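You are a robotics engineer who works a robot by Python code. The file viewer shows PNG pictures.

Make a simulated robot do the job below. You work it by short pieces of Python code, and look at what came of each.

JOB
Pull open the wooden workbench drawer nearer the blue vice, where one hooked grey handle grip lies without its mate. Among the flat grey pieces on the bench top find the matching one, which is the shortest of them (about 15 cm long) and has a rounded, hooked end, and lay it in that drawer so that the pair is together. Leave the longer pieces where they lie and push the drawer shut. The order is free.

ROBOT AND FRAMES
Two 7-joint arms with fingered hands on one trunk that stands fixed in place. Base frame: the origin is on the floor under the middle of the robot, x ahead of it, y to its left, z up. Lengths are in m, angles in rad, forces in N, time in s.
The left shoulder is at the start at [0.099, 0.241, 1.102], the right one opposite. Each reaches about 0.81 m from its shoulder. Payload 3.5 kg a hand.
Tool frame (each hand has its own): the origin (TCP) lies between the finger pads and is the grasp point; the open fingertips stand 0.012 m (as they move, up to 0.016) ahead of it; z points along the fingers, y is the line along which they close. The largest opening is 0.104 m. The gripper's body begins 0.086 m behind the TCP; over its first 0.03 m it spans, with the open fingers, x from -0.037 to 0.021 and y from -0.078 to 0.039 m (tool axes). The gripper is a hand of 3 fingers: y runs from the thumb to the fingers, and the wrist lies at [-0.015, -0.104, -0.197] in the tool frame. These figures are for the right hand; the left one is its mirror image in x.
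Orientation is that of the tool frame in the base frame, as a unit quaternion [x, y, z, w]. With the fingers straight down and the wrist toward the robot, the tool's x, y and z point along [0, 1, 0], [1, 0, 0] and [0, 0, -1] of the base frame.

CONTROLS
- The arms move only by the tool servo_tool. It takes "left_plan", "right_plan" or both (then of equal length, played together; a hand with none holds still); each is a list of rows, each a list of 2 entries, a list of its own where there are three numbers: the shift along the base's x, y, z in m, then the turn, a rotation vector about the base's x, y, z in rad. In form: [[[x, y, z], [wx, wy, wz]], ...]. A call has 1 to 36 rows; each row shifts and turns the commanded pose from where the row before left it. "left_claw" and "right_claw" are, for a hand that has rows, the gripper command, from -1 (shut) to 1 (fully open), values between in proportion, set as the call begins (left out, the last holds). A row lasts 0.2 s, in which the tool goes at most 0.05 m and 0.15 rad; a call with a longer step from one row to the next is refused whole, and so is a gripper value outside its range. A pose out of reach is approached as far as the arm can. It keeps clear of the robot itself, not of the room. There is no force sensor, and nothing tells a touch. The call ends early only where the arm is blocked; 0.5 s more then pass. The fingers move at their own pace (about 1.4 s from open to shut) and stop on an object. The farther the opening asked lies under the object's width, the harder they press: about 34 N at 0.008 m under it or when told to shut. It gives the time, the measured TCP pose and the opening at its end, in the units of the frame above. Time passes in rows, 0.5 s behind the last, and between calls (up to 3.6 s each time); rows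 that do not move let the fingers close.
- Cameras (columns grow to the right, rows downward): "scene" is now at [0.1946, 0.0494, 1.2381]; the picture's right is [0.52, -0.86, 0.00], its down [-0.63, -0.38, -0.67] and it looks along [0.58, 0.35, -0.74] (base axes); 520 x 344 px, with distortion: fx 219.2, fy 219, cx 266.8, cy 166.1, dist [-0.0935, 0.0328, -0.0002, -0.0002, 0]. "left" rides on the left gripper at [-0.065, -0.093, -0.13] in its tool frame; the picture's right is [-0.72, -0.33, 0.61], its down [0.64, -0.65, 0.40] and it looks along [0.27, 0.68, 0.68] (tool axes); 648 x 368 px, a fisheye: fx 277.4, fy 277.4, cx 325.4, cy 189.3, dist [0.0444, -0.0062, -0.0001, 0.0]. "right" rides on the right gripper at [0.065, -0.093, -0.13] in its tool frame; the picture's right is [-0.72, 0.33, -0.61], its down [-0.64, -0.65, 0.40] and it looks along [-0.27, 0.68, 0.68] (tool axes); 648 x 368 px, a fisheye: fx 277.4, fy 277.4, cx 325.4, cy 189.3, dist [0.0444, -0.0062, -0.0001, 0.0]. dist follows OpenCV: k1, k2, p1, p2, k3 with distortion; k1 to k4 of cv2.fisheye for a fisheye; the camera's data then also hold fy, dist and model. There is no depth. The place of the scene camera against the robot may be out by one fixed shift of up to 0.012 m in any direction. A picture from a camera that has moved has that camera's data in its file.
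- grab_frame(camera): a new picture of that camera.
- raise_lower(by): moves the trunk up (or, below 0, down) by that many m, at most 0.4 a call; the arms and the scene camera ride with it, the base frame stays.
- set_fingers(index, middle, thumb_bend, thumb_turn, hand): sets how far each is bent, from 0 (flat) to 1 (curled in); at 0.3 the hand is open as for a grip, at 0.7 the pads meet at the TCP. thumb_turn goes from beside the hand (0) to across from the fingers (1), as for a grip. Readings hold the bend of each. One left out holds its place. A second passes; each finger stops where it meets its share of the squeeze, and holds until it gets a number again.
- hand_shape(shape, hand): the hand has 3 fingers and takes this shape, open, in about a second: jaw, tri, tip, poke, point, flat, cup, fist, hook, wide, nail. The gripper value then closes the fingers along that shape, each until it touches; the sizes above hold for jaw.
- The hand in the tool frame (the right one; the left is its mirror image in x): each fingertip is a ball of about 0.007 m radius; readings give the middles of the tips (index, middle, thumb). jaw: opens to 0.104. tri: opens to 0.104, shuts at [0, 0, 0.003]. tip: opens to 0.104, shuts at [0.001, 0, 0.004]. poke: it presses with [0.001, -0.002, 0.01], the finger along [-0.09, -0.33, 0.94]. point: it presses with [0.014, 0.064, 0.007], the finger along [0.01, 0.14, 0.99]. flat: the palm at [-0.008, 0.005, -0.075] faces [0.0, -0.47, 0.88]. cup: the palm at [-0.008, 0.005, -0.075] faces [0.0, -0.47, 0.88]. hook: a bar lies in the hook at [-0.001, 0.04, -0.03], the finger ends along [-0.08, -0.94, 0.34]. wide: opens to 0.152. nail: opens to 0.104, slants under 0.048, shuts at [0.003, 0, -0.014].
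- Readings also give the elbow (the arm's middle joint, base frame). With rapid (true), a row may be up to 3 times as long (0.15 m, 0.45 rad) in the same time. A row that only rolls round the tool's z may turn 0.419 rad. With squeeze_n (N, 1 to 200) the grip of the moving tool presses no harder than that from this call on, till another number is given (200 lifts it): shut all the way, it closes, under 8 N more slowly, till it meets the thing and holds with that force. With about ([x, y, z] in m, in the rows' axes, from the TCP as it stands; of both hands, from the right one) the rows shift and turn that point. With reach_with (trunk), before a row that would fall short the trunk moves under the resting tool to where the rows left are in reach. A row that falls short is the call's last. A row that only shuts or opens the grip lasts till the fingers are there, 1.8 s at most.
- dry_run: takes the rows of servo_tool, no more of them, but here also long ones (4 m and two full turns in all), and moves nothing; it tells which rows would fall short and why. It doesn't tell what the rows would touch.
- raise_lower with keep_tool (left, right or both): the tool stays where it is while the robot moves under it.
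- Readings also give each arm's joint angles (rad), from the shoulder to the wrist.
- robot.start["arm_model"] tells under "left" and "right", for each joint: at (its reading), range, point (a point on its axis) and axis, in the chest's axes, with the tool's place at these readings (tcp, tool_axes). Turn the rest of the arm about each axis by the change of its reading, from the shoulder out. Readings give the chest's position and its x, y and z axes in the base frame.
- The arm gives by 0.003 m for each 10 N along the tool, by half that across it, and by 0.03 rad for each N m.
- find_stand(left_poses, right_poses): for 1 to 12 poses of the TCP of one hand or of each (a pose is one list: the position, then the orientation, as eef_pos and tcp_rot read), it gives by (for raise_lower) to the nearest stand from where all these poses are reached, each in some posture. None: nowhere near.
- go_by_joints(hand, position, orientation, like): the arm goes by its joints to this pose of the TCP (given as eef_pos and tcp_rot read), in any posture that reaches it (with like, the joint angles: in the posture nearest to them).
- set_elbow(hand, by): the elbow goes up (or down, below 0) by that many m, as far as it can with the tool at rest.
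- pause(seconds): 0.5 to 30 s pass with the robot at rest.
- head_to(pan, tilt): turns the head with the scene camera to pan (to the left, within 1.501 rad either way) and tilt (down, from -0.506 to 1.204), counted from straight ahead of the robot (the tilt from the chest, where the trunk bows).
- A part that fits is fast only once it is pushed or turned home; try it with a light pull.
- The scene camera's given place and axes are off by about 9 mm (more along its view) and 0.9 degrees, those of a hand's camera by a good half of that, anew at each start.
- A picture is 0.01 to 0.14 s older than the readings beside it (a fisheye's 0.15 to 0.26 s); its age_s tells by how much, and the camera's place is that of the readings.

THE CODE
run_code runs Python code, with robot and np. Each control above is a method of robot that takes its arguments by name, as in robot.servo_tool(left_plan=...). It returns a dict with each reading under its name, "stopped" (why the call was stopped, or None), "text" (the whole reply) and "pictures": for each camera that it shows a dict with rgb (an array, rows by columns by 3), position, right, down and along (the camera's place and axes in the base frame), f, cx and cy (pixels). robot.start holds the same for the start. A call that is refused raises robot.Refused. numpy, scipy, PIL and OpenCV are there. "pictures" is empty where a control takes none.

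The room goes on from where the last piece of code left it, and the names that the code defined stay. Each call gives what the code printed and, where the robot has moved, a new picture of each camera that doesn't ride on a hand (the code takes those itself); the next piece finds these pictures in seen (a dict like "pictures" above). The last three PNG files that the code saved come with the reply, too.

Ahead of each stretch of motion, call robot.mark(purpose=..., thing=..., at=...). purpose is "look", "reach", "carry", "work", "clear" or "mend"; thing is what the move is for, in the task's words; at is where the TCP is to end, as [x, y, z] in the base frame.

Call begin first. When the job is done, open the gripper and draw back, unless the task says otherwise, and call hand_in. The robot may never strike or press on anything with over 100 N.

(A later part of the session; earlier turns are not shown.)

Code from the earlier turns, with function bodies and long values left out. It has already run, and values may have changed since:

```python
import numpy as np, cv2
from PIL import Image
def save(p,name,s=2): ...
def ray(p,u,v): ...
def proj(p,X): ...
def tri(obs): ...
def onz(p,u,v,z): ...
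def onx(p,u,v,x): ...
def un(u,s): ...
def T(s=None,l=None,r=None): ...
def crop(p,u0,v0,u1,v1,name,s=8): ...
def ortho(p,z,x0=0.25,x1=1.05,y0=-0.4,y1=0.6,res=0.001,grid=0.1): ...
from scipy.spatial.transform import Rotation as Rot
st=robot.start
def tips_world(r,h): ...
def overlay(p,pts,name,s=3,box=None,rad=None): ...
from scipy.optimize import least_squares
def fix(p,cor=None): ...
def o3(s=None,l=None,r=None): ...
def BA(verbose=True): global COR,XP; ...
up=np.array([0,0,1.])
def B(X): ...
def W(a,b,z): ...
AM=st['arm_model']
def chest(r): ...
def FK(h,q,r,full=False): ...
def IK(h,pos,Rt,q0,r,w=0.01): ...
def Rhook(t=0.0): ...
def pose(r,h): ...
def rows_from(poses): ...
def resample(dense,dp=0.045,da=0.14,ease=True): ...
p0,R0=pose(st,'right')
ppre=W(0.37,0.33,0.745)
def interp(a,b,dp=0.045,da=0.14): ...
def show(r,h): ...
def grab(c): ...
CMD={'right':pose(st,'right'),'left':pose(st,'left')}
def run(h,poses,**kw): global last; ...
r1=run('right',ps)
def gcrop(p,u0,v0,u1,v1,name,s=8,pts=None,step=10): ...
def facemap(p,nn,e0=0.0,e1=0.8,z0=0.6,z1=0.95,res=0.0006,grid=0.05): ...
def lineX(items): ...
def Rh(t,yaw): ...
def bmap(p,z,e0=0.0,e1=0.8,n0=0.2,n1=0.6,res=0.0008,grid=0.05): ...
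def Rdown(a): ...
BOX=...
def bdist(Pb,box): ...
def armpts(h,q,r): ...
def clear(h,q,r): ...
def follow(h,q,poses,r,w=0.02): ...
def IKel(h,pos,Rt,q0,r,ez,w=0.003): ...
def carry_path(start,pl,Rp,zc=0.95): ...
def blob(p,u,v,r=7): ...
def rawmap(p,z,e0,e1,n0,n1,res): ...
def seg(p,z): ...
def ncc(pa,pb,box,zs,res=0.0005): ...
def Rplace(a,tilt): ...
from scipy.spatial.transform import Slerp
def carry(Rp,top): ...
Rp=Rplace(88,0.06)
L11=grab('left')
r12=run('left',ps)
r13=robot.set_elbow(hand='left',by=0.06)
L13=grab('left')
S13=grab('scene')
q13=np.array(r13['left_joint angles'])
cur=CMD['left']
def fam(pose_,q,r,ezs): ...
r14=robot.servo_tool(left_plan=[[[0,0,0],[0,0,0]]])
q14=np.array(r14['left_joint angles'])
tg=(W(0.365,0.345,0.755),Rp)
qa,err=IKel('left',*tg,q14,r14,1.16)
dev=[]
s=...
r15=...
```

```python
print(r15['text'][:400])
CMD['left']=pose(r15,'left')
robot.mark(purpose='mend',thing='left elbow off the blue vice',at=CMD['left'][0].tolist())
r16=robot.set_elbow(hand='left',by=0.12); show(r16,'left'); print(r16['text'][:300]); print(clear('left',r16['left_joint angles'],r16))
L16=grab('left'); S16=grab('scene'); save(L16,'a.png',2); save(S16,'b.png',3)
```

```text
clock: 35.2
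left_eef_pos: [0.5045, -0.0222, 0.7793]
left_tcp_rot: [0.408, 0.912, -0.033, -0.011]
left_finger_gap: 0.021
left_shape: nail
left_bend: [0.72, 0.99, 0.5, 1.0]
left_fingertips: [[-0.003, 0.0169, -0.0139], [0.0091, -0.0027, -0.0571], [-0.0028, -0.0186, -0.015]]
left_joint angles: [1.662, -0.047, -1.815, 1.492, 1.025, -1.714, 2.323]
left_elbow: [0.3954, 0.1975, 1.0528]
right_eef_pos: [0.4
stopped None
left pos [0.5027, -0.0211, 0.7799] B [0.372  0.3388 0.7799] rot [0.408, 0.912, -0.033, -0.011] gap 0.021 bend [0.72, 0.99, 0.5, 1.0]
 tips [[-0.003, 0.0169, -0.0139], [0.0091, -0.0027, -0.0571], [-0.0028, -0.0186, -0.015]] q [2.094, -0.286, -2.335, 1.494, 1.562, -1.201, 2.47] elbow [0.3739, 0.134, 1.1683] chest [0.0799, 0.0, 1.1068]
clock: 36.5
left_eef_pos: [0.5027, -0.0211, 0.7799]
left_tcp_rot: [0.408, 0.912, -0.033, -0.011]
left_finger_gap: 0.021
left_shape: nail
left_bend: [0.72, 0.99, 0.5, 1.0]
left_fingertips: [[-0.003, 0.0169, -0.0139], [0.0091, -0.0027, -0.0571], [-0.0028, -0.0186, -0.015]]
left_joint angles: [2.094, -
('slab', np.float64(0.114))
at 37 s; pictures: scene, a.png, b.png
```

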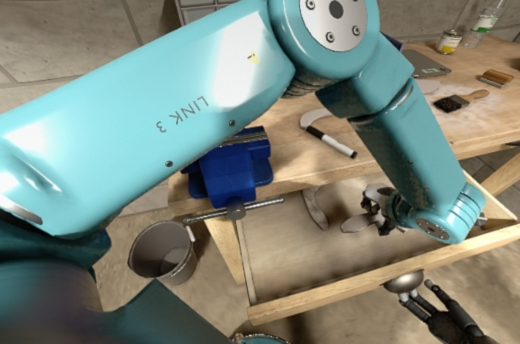

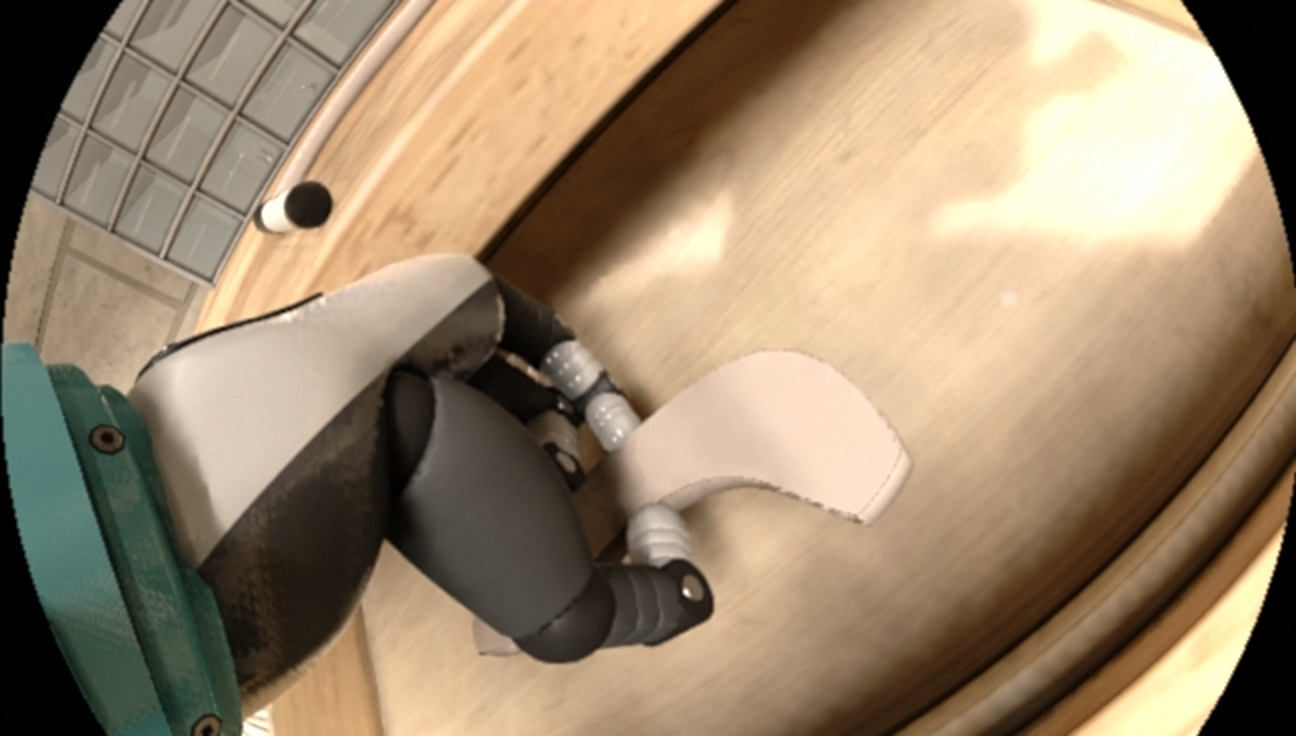

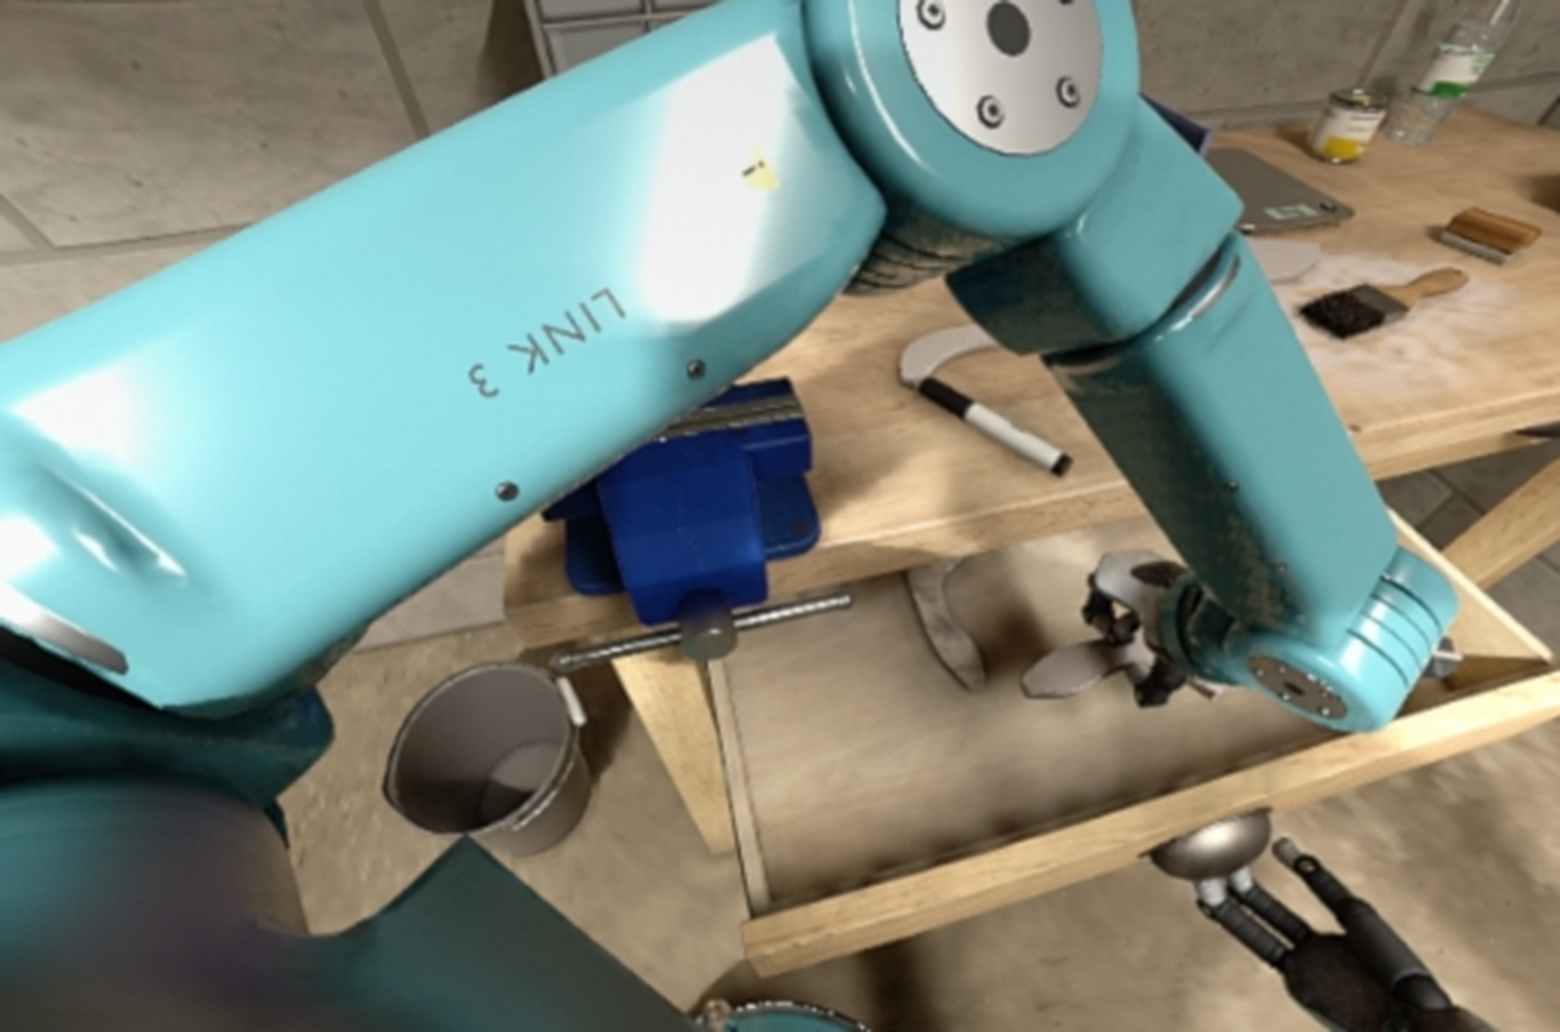

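```python
BOX={'jaw':([-0.012,0.39,0.95],[0.157,0.46,1.004]),'front':([0.03,0.355,0.88],[0.118,0.40,0.98]),'body':([0.02,0.44,0.88],[0.13,0.56,0.99]),
     'knob':([0.06,0.322,0.915],[0.09,0.36,0.947]),'bar':([-0.008,0.345,0.922],[0.166,0.36,0.938]),'slab':([-0.05,0.43,0.829],[1.5,1.1,0.88]),
     'dfront':([0.065,0.21,0.70],[0.695,0.243,0.826])}
def spheres(q,r):
    p,R,J=FK('left',q,r,True); C=[];Rr_=[]
    u=(J[2]-J[1]); u/=np.linalg.norm(u); f=(J[5]-J[4]); f/=np.linalg.norm(f)
    for s in np.linspace(0.08,0.27,8): C.append(J[1]+u*s); Rr_.append(0.05)
    C.append(J[3]); Rr_.append(0.053)
    for s in np.linspace(0.04,0.25,9): C.append(J[5]-f*s); Rr_.append(0.045)
    C.append(J[5]); Rr_.append(0.052)
    for t,rad in(([0.015,-0.07,-0.152],0.04),([0.01,-0.04,-0.11],0.03),([0.005,0.01,-0.085],0.025),([0,0.05,-0.045],0.012),([0,-0.045,-0.06],0.017),([0,-0.045,-0.018],0.01),([-0.072,-0.11,-0.147],0.02)):
        C.append(p+R@t); Rr_.append(rad)
    return np.array(C),np.array(Rr_)
def clr(q,r):
    C,Ra=spheres(q,r); Pb=B(C); best=(1,None,None)
    for k,b in BOX.items():
        d=bdist(Pb,b)-Ra; i=int(d.argmin())
        if d[i]<best[0]: best=(round(float(d[i]),3),k,i)
    return best
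print('r12',clr(r12['left_joint angles'],r12),'r15',clr(r15['left_joint angles'],r15),'r16',clr(r16['left_joint angles'],r16))
def IKq2(pos,Rt,q0,r,q2):
    rg=np.array(AM['left']['range']); q0=np.clip(np.array(q0,float),rg[:,0]+0.011,rg[:,1]-0.011)
    def f(q):
        p,R=FK('left',q,r); return np.concatenate([(p-pos)*30,Rot.from_matrix(R@Rt.T).as_rotvec()*6,[(q[1]-q2)*0.5],0.002*(q-q0)])
    s=least_squares(f,q0,bounds=(rg[:,0]+0.01,rg[:,1]-0.01),max_nfev=40); return s.x,np.linalg.norm(s.fun[:6])
def fake(z,pitch):
    c,s=np.cos(pitch),np.sin(pitch); return {'chest position':[0.355*s,0,z],'chest axes':[[c,0,-s],[0,1,0],[s,0,c]]}
for z,pitch in((1.106,0.223),(1.116,0.0),(1.18,0.0),(1.24,0.0),(1.18,0.223),(1.24,0.223)):
    r=fake(z,pitch); print('chest',z,pitch)
    for a,ee,nn in((75,0.30,0.33),(75,0.24,0.32),(45,0.37,0.335),(45,0.32,0.32),(20,0.37,0.335)):
        q,err=IKq2(W(ee,nn,0.7135),Rplace(a,0.06),[1.8,-0.03,-2.1,1.6,1.0,-1.3,2.3-np.radians(88-a)],r,-0.02)
        print('  ',a,ee,nn,q.round(2),round(err,3),B(FK('left',q,r,True)[2][3]).round(3),clr(q,r))
```

```text
r12 (0.03, 'slab', 22) r15 (-0.002, 'jaw', 8) r16 (0.027, 'slab', 22)
chest 1.106 0.223
   75 0.3 0.33 [ 1.79 -0.02 -2.21  1.8   1.01 -1.42  2.56] 0.0 [0.135 0.431 1.082] (-0.003, 'jaw', 15)
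   75 0.24 0.32 [ 1.86 -0.02 -2.32  2.04  0.99 -1.42  2.79] 0.0 [0.134 0.433 1.102] (-0.006, 'jaw', 14)
   45 0.37 0.335 [ 1.81 -0.02 -2.24  1.65  0.86 -1.08  2.06] 0.0 [0.135 0.432 1.09 ] (0.008, 'jaw', 15)
   45 0.32 0.32 [ 1.89 -0.02 -2.34  1.87  0.8  -1.12  2.28] 0.0 [0.133 0.433 1.111] (0.002, 'jaw', 14)
   20 0.37 0.335 [ 1.94 -0.02 -2.42  1.69  0.73 -0.69  1.9 ] 0.0 [0.132 0.434 1.125] (0.016, 'jaw', 13)
chest 1.116 0.0
   75 0.3 0.33 [ 1.52 -0.02 -2.21  1.49  1.03 -1.28  2.31] 0.0 [0.078 0.375 1.083] (0.004, 'jaw', 15)
   75 0.24 0.32 [ 1.66 -0.02 -2.39  1.77  1.04 -1.21  2.58] 0.0 [0.077 0.379 1.122] (0.009, 'dfront', 19)
   45 0.37 0.335 [ 1.46 -0.02 -2.15  1.28  0.92 -0.96  1.72] 0.0 [0.078 0.373 1.068] (-0.011, 'jaw', 15)
   45 0.32 0.32 [ 1.62 -0.02 -2.36  1.56  0.89 -0.92  2.05] 0.0 [0.078 0.379 1.111] (0.009, 'jaw', 14)
   20 0.37 0.335 [ 1.59 -0.02 -2.37  1.31  1.   -0.54  1.47] 0.0 [0.077 0.379 1.102] (-0.007, 'jaw', 14)
chest 1.18 0.0
   75 0.3 0.33 [ 1.29 -0.02 -2.15  1.3   0.85 -1.27  2.24] 0.0 [0.068 0.364 1.08 ] (0.006, 'jaw', 15)
   75 0.24 0.32 [ 1.45 -0.02 -2.39  1.6   0.9  -1.21  2.55] 0.0 [0.073 0.375 1.122] (0.009, 'dfront', 19)
   45 0.37 0.335 [ 1.18 -0.02 -1.96  1.06  0.7  -0.96  1.59] 0.0 [0.063 0.355 1.056] (-0.01, 'jaw', 16)
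   45 0.32 0.32 [ 1.4  -0.02 -2.32  1.38  0.75 -0.91  2.  ] 0.0 [0.072 0.372 1.11 ] (0.01, 'jaw', 14)
   20 0.37 0.335 [ 1.36 -0.02 -2.28  1.11  0.89 -0.54  1.37] 0.0 [0.071 0.369 1.097] (-0.009, 'jaw', 14)
chest 1.24 0.0
   75 0.3 0.33 [ 0.99 -0.02 -1.91  1.05  0.56 -1.26  2.06] 0.0 [0.043 0.335 1.067] (0.001, 'front', 15)
   75 0.24 0.32 [ 1.24 -0.02 -2.36  1.38  0.78 -1.19  2.48] 0.0 [0.061 0.362 1.122] (0.009, 'dfront', 19)
   45 0.37 0.335 [ 0.87 -0.1  -1.57  0.74  0.38 -0.88  1.33] 0.005 [0.048 0.303 1.049] (0.0, 'front', 15)
   45 0.32 0.32 [ 1.16 -0.02 -2.22  1.14  0.62 -0.88  1.89] 0.0 [0.057 0.354 1.105] (0.012, 'front', 13)
   20 0.37 0.335 [ 1.01 -0.02 -1.86  0.8   0.73 -0.57  0.97] 0.0 [0.046 0.337 1.072] (-0.01, 'front', 14)
chest 1.18 0.223
   75 0.3 0.33 [ 1.55 -0.02 -2.22  1.61  0.83 -1.41  2.51] 0.0 [0.125 0.422 1.085] (-0.01, 'jaw', 15)
   75 0.24 0.32 [ 1.63 -0.02 -2.38  1.84  0.82 -1.41  2.75] 0.0 [0.127 0.428 1.105] (-0.007, 'jaw', 14)
   45 0.37 0.335 [ 1.56 -0.02 -2.22  1.45  0.69 -1.07  2.  ] 0.0 [0.126 0.423 1.09 ] (-0.0, 'jaw', 15)
   45 0.32 0.32 [ 1.65 -0.02 -2.36  1.68  0.64 -1.11  2.25] 0.0 [0.129 0.429 1.112] (-0.002, 'jaw', 14)
   20 0.37 0.335 [ 1.7  -0.02 -2.41  1.5   0.6  -0.7   1.87] 0.0 [0.13  0.431 1.125] (0.013, 'jaw', 13)
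chest 1.24 0.223
   75 0.3 0.33 [ 1.34 -0.02 -2.19  1.39  0.67 -1.36  2.42] 0.0 [0.108 0.404 1.088] (-0.012, 'jaw', 15)
   75 0.24 0.32 [ 1.44 -0.02 -2.39  1.64  0.7  -1.36  2.7 ] 0.0 [0.114 0.415 1.112] (-0.003, 'jaw', 14)
   45 0.37 0.335 [ 1.33 -0.02 -2.12  1.22  0.53 -1.02  1.89] 0.0 [0.108 0.402 1.086] (-0.013, 'jaw', 15)
   45 0.32 0.32 [ 1.45 -0.02 -2.34  1.47  0.53 -1.07  2.19] 0.0 [0.116 0.416 1.115] (-0.004, 'jaw', 14)
   20 0.37 0.335 [ 1.48 -0.02 -2.36  1.28  0.51 -0.66  1.78] 0.0 [0.118 0.418 1.123] (0.005, 'jaw', 14)
at 37 s; pictures: none, as the robot has not moved
```

```python
CMD['left']=pose(r15,'left')
cur=pose(r16,'left'); print(B(cur[0]),B(CMD['left'][0]))
Rp2=CMD['left'][1]
nxt=(CMD['left'][0]+up*0.03,Rp2)
print('least-motion',follow('left',r16['left_joint angles'],[nxt],r16)[0][0].round(3))
robot.mark(purpose='mend',thing='left elbow off the blue vice',at=nxt[0].tolist())
r17=run('left',[CMD['left'],nxt]); print(r17['clock'],clr(r17['left_joint angles'],r17))
```

```text
[0.372  0.3388 0.7799] [0.3741 0.3392 0.7793]
least-motion [ 2.161 -0.26  -2.287  1.524  1.602 -1.233  2.435]
stopped None
left pos [0.5042, -0.0213, 0.8086] B [0.3732 0.3397 0.8086] rot [0.409, 0.912, -0.033, -0.012] gap 0.021 bend [0.72, 0.99, 0.5, 1.0]
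 tips [[-0.003, 0.0169, -0.0139], [0.0091, -0.0027, -0.0571], [-0.0028, -0.0186, -0.015]] q [2.121, -0.225, -2.239, 1.529, 1.546, -1.288, 2.438] elbow [0.3774, 0.1493, 1.1767] chest [0.0799, -0.0002, 1.1063]
37.5 (0.026, 'slab', 22)
at 38 s; pictures: scene
```

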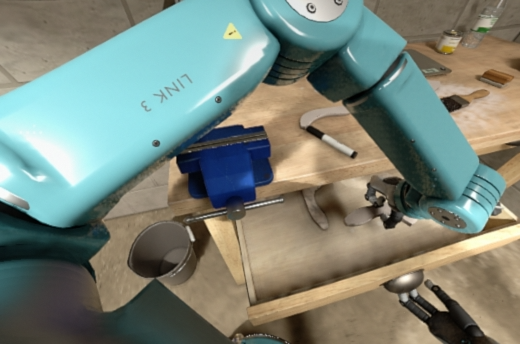

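```python
def safe(target,r,drop=0.035,need=0.012):
    q=follow('left',r['left_joint angles'],[target],r)[0][0]; ez=FK('left',q,r,True)[2][3][2]
    q2,_=IKel('left',*target,q,r,ez-drop); C,Ra=spheres(q2,r); Pb=B(C)
    c=min((bdist(Pb,BOX[k])-Ra).min() for k in('jaw','front','body','knob','bar'))
    print('predicted elbow %.3f, worst-case vice clearance %.3f'%(ez,c),'all',clr(q2,r)); return c>need
robot.mark(purpose='carry',thing='shortest grey piece with the hooked end, into the drawer',at=W(0.365,0.346,0.7135).tolist())
t1=(W(0.367,0.343,0.761),Rp)
if safe(t1,r17):
    r18=run('left',[CMD['left'],t1]); print(clr(r18['left_joint angles'],r18))
    r19=robot.set_elbow(hand='left',by=0.05); show(r19,'left'); print(clr(r19['left_joint angles'],r19))
    L19=grab('left'); S19=grab('scene'); save(L19,'a.png',2); save(S19,'b.png',3)
    t2=(W(0.365,0.346,0.724),Rp); safe(t2,r19)
    print('floor',ncc(L19,L11,(0.44,0.56,0.27,0.36),np.arange(0.70,0.735,0.0005),0.0007),ncc(L19,L13,(0.44,0.56,0.27,0.36),np.arange(0.70,0.735,0.0005),0.0007))
```

```text
predicted elbow 1.145, worst-case vice clearance 0.054 all (0.031, 'slab', 22)
stopped None
left pos [0.5001, -0.0115, 0.7607] B [0.3634 0.3437 0.7607] rot [0.398, 0.917, -0.025, -0.012] gap 0.021 bend [0.72, 0.99, 0.5, 1.0]
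 tips [[-0.003, 0.0169, -0.0139], [0.0091, -0.0027, -0.0571], [-0.0028, -0.0186, -0.015]] q [1.943, -0.194, -2.224, 1.487, 1.386, -1.356, 2.489] elbow [0.3887, 0.1603, 1.1288] chest [0.0801, -0.0007, 1.106]
(0.03, 'slab', 22)
stopped None
left pos [0.5003, -0.0113, 0.7603] B [0.3634 0.344  0.7603] rot [0.398, 0.917, -0.026, -0.013] gap 0.021 bend [0.72, 0.99, 0.5, 1.0]
 tips [[-0.003, 0.0169, -0.0139], [0.0091, -0.0027, -0.0571], [-0.0028, -0.0186, -0.015]] q [2.155, -0.401, -2.501, 1.487, 1.702, -1.045, 2.498] elbow [0.3608, 0.1081, 1.1749] chest [0.0807, -0.0004, 1.1052]
(0.031, 'slab', 22)
predicted elbow 1.142, worst-case vice clearance 0.052 all (0.029, 'dfront', 19)
floor (np.float64(0.7135), np.float64(0.889)) (np.float64(0.717), np.float64(0.895))
at 39 s; pictures: scene, a.png, b.png
```

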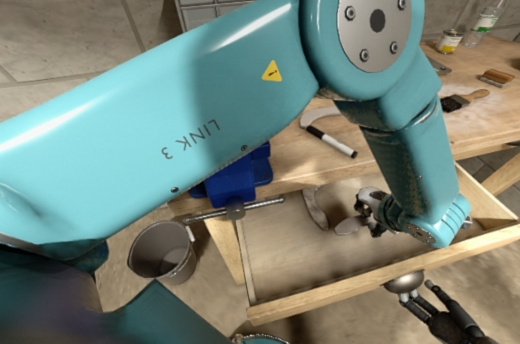

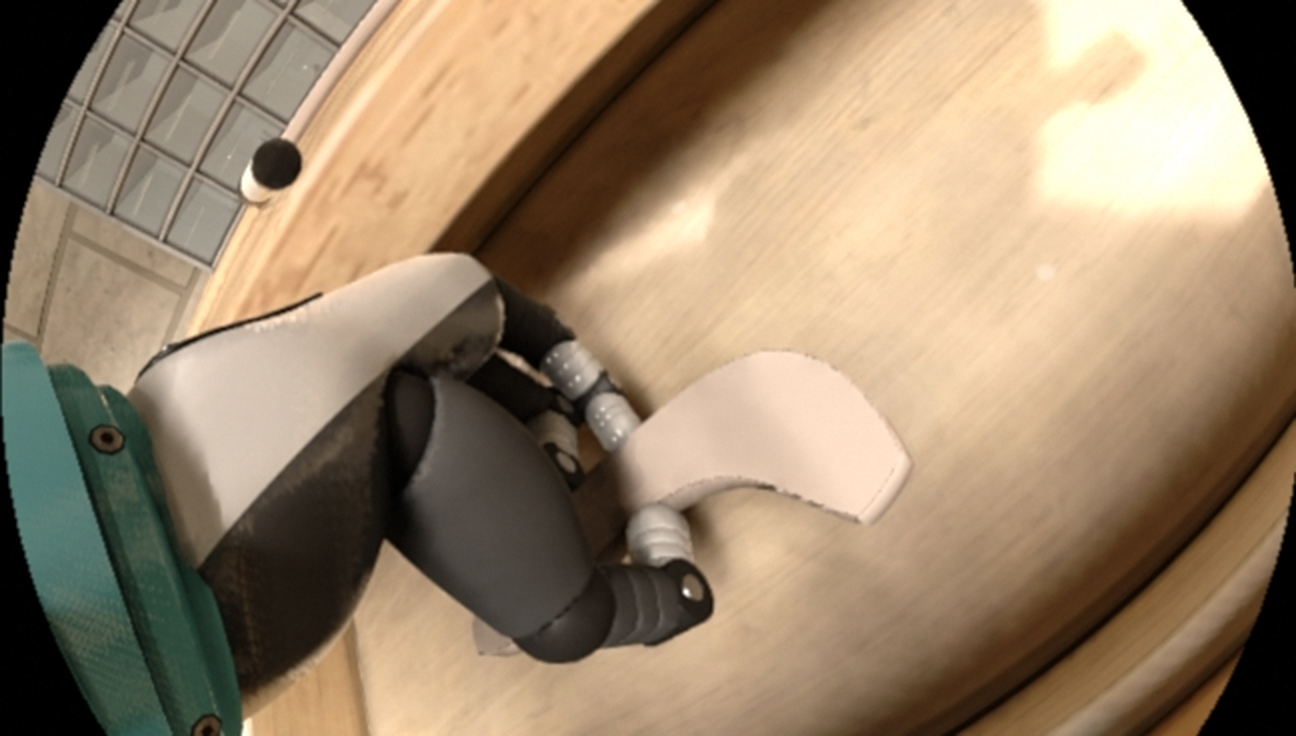

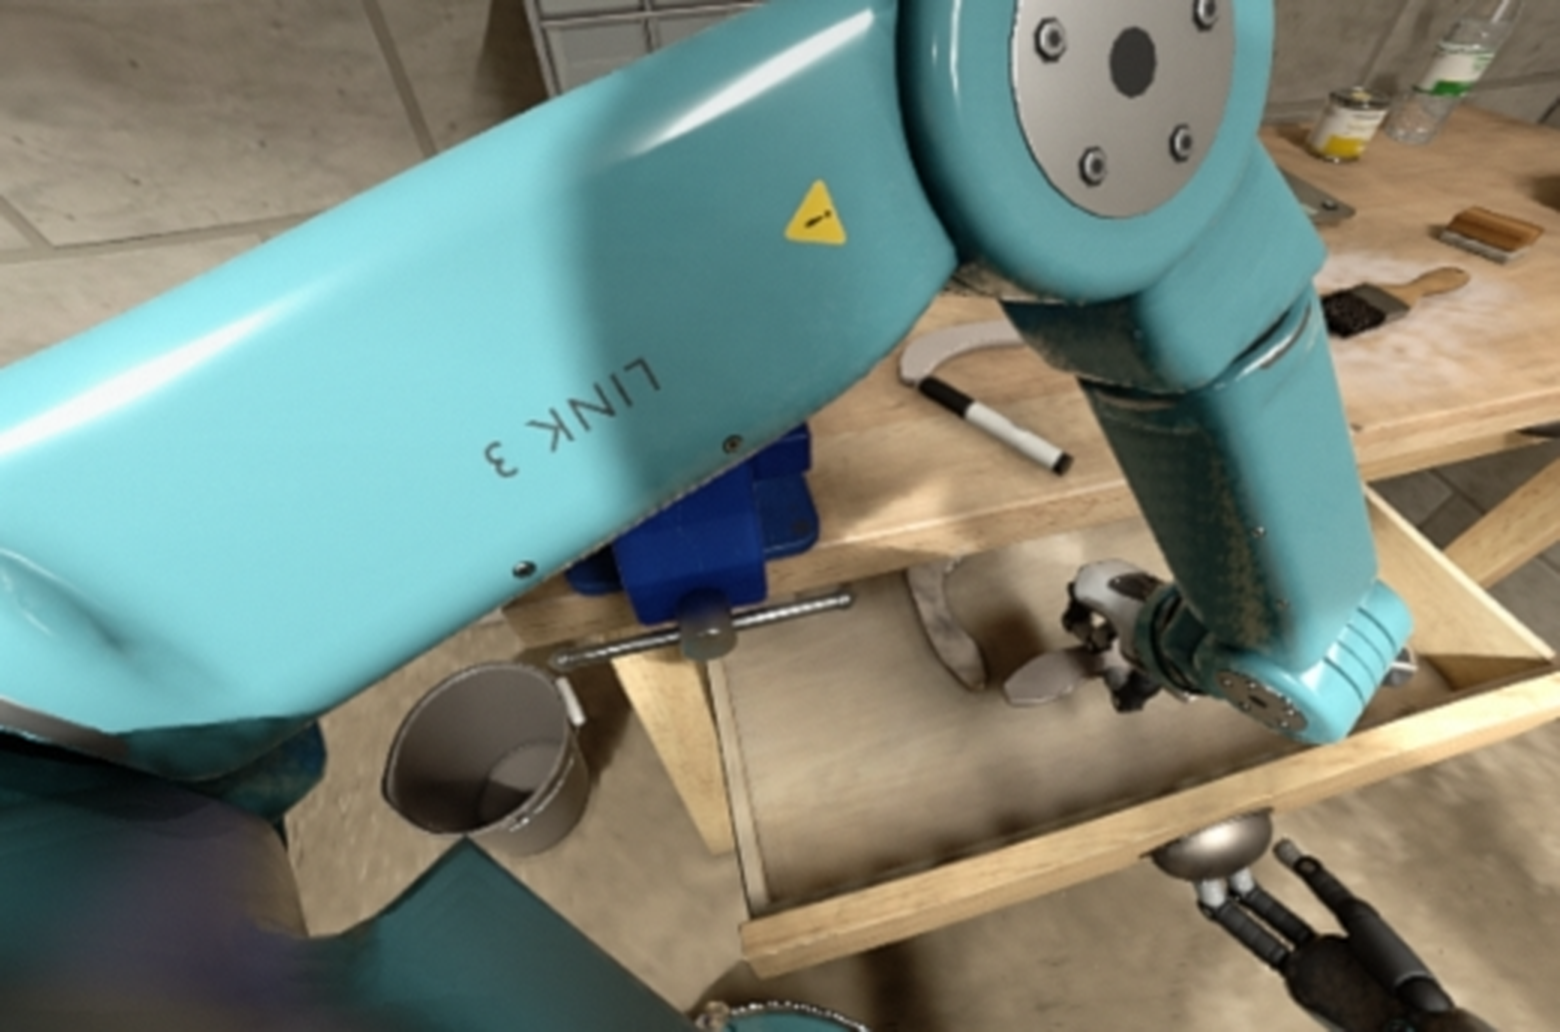

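```python
t2=(W(0.365,0.346,0.7245),Rp); t3=(W(0.365,0.346,0.7125),Rp)
if safe(t3,r19,0.045):
    r20=run('left',[CMD['left'],t2,t3]); print(clr(r20['left_joint angles'],r20)); print(B(tips_world(r20,'left')))
    L20=grab('left'); S20=grab('scene'); save(L20,'a.png',2); gcrop(S20,280,160,440,280,'b.png',8)
    print('floor',ncc(L20,L13,(0.44,0.54,0.27,0.36),np.arange(0.70,0.735,0.0005),0.0007),ncc(L20,L19,(0.44,0.54,0.27,0.36),np.arange(0.70,0.735,0.0005),0.0007))
```

```text
predicted elbow 1.131, worst-case vice clearance 0.030 all (0.02, 'dfront', 25)
stopped None
left pos [0.5017, -0.0082, 0.7142] B [0.3622 0.3472 0.7142] rot [0.397, 0.917, -0.024, -0.011] gap 0.0221 bend [0.73, 0.99, 0.5, 1.0]
 tips [[-0.003, 0.0178, -0.0148], [0.0091, -0.0027, -0.0571], [-0.0019, -0.02, -0.0152]] q [1.969, -0.372, -2.499, 1.4, 1.545, -1.103, 2.541] elbow [0.3719, 0.1163, 1.1253] chest [0.08, 0.0006, 1.105]
(0.02, 'dfront', 25)
[[0.3659 0.3657 0.728 ]
 [0.3532 0.3479 0.7714]
 [0.3634 0.328  0.7304]]
floor (np.float64(0.701), np.float64(0.469)) (np.float64(0.7), np.float64(0.535))
at 40 s; pictures: scene, a.png, b.png
```

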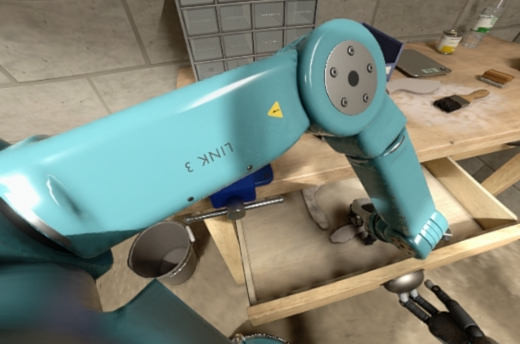

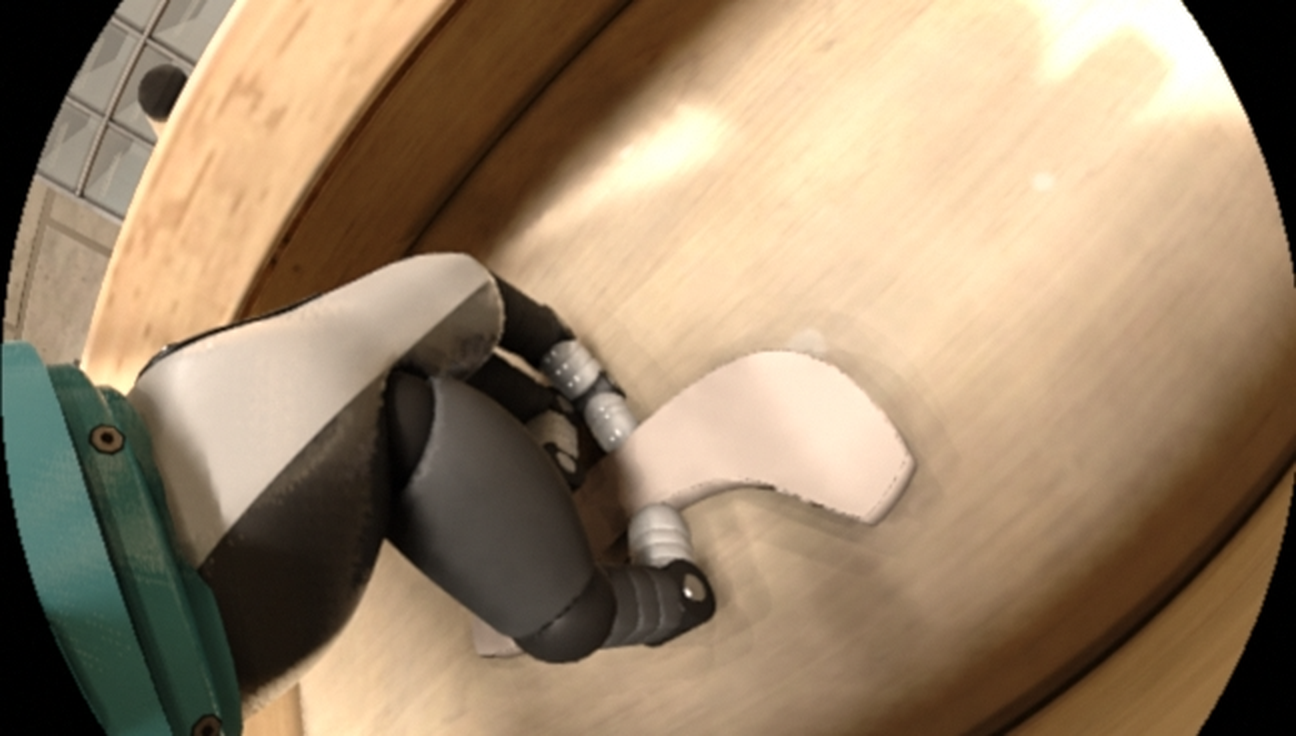

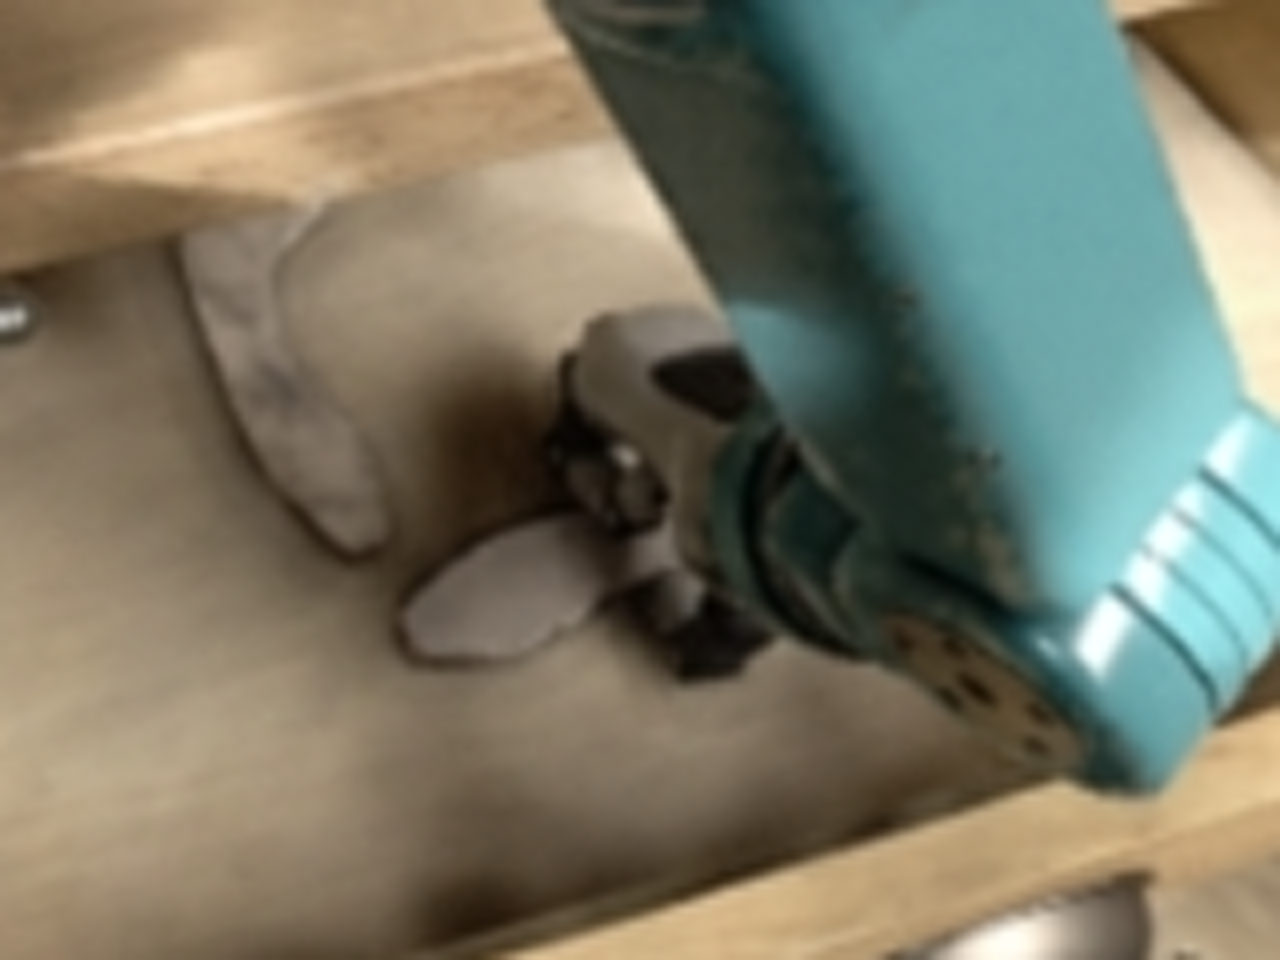

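```python
robot.mark(purpose='clear',thing='shortest grey piece, now in the drawer',at=W(0.20,0.58,1.10).tolist())
r21=robot.servo_tool(left_plan=[[[0,0,0],[0,0,0]]],left_claw=-0.19); show(r21,'left'); print(clr(r21['left_joint angles'],r21))
L21=grab('left'); S21=grab('scene'); save(L21,'a.png',2); gcrop(S21,280,160,440,280,'b.png',8)
```

```text
stopped None
left pos [0.5034, -0.008, 0.7134] B [0.3633 0.3486 0.7134] rot [0.398, 0.917, -0.023, -0.01] gap 0.0434 bend [0.65, 0.94, 0.4, 1.0]
 tips [[-0.0007, 0.0281, -0.0148], [0.0091, -0.003, -0.0487], [0.0004, -0.0311, -0.0134]] q [1.969, -0.372, -2.501, 1.398, 1.543, -1.103, 2.541] elbow [0.3719, 0.1163, 1.1253] chest [0.0804, 0.0007, 1.1048]
(0.019, 'dfront', 25)
at 42 s; pictures: scene, a.png, b.png
```

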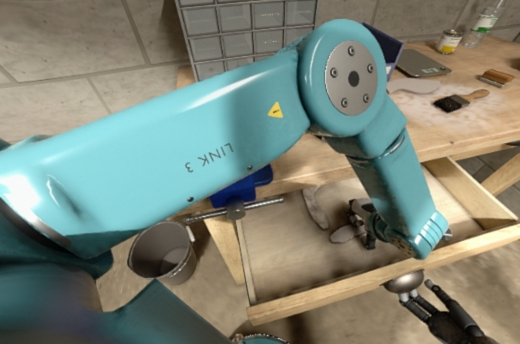

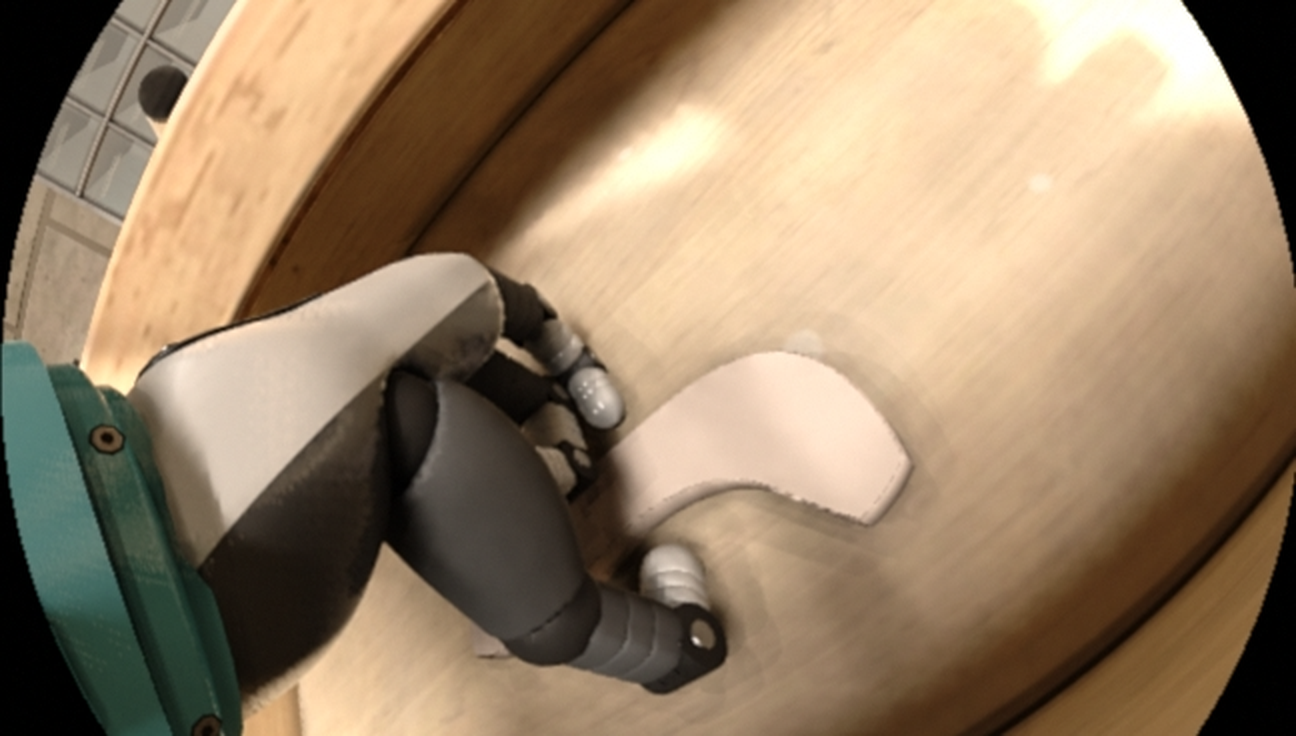

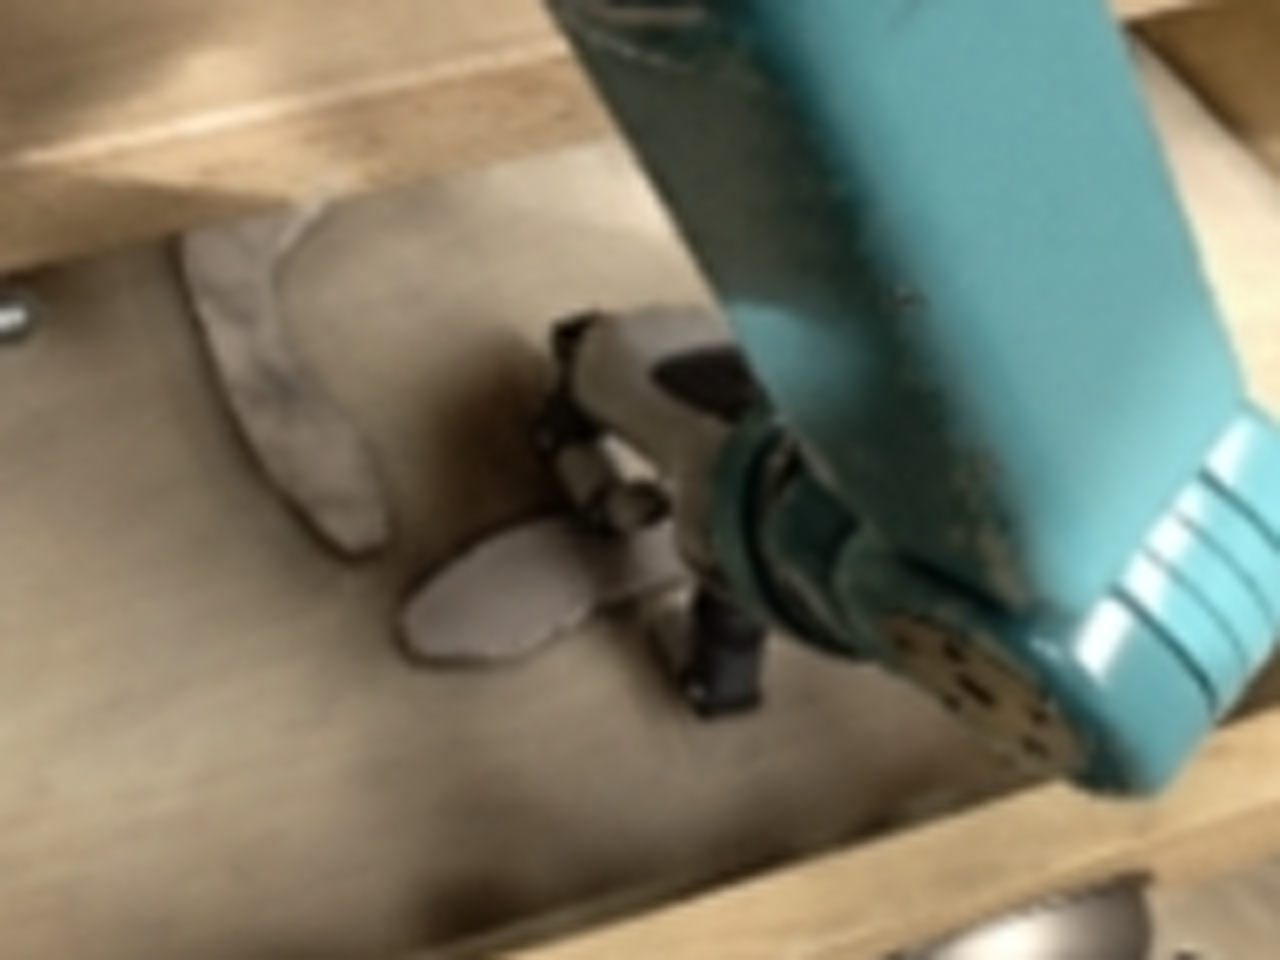

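```python
Rend=Rdown(np.radians(62)); sl=Slerp([0,1],Rot.from_matrix([Rp,Rend]))
wp=[(0.365,0.346,0.742,0),(0.365,0.340,0.788,0),(0.365,0.335,0.836,0),(0.365,0.335,0.884,0),(0.362,0.338,0.931,0.05),(0.352,0.352,0.974,0.2),(0.335,0.378,1.008,0.42),(0.315,0.41,1.032,0.65),(0.298,0.44,1.045,0.85),(0.29,0.455,1.05,1.0)]
ps=[CMD['left']]+[(W(a,b,z),sl(f).as_matrix()) for a,b,z,f in wp]
q=np.array(r21['left_joint angles']); worst=1
for P_ in ps[1:]:
    q=follow('left',q,[P_],r21)[0][0]
    if q[1]<-0.02: q,_=IKel('left',*P_,q,r21,FK('left',q,r21,True)[2][3][2]-0.025)
    c=clr(q,r21); worst=min(worst,c[0]); print(q.round(2),FK('left',q,r21,True)[2][3][2].round(3),c)
t=robot.dry_run(left_plan=rows_from(ps))['text']; print(t, max(np.linalg.norm(r[0]) for r in rows_from(ps)))
if worst>0.012 and t.startswith('every'):
    robot.mark(purpose='clear',thing='shortest grey piece, now in the drawer',at=ps[-1][0].tolist())
    r22=run('left',ps); print(clr(r22['left_joint angles'],r22)); show(r22,'right')
    L22=grab('left'); S22=grab('scene'); R22=grab('right'); save(S22,'a.png',3); save(L22,'b.png',2)
    Image.fromarray(bmap(S22,0.722,0.15,0.6,0.18,0.52,0.0005)).save('c.png')
```

```text
[ 1.94 -0.24 -2.3   1.45  1.42 -1.28  2.51] 1.124 (0.043, 'slab', 22)
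[ 1.95 -0.15 -2.11  1.53  1.36 -1.46  2.47] 1.131 (0.025, 'slab', 22)
[ 1.95 -0.08 -1.93  1.58  1.33 -1.63  2.42] 1.136 (0.03, 'slab', 22)
[ 1.94 -0.03 -1.76  1.6   1.3  -1.79  2.35] 1.138 (0.051, 'slab', 22)
[ 2.02 -0.   -1.69  1.62  1.36 -1.84  2.3 ] 1.164 (0.088, 'jaw', 3)
[ 2.1   0.07 -1.64  1.68  1.39 -1.86  2.2 ] 1.188 (0.095, 'jaw', 2)
[ 2.15  0.2  -1.6   1.76  1.39 -1.85  2.05] 1.206 (0.1, 'jaw', 2)
[ 2.19  0.34 -1.58  1.84  1.37 -1.81  1.89] 1.214 (0.103, 'jaw', 2)
[ 2.21  0.47 -1.56  1.89  1.35 -1.76  1.73] 1.214 (0.106, 'jaw', 2)
[ 2.21  0.54 -1.56  1.92  1.34 -1.72  1.63] 1.211 (0.107, 'jaw', 1)
every row is in reach
left fingertips at the last pose, as now bent (base frame): [[0.55, 0.127, 1.065], [0.519, 0.127, 1.099], [0.496, 0.111, 1.064]] 0.04825971506857447
stopped None
left pos [0.5258, 0.122, 1.0495] B [0.2877 0.4567 1.0495] rot [0.593, 0.805, 0.001, 0.002] gap 0.0432 bend [0.63, 0.93, 0.41, 1.0]
 tips [[-0.0012, 0.0284, -0.0145], [0.0092, -0.0029, -0.0468], [-0.0014, -0.029, -0.0148]] q [2.327, 0.541, -1.696, 1.932, 1.401, -1.613, 1.648] elbow [0.3366, 0.3719, 1.2354] chest [0.0799, -0.0, 1.105]
(0.117, 'jaw', 24)
stopped None
right pos [0.4093, -0.1218, 0.8014] B [0.3765 0.2015 0.8014] rot [-0.589, 0.149, -0.199, 0.769] gap 0.0401 bend [0.59, 0.53, 0.76, 0.13]
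 tips [[0.0081, 0.0328, -0.017], [-0.0107, 0.037, -0.0098], [0.049, 0.0487, -0.0419]] q [0.084, 1.045, -0.618, 2.171, 1.59, -0.264, 2.166] elbow [0.0972, -0.4942, 0.9348] chest [0.0799, -0.0, 1.105]
at 44 s; pictures: scene, a.png, b.png, c.png
```

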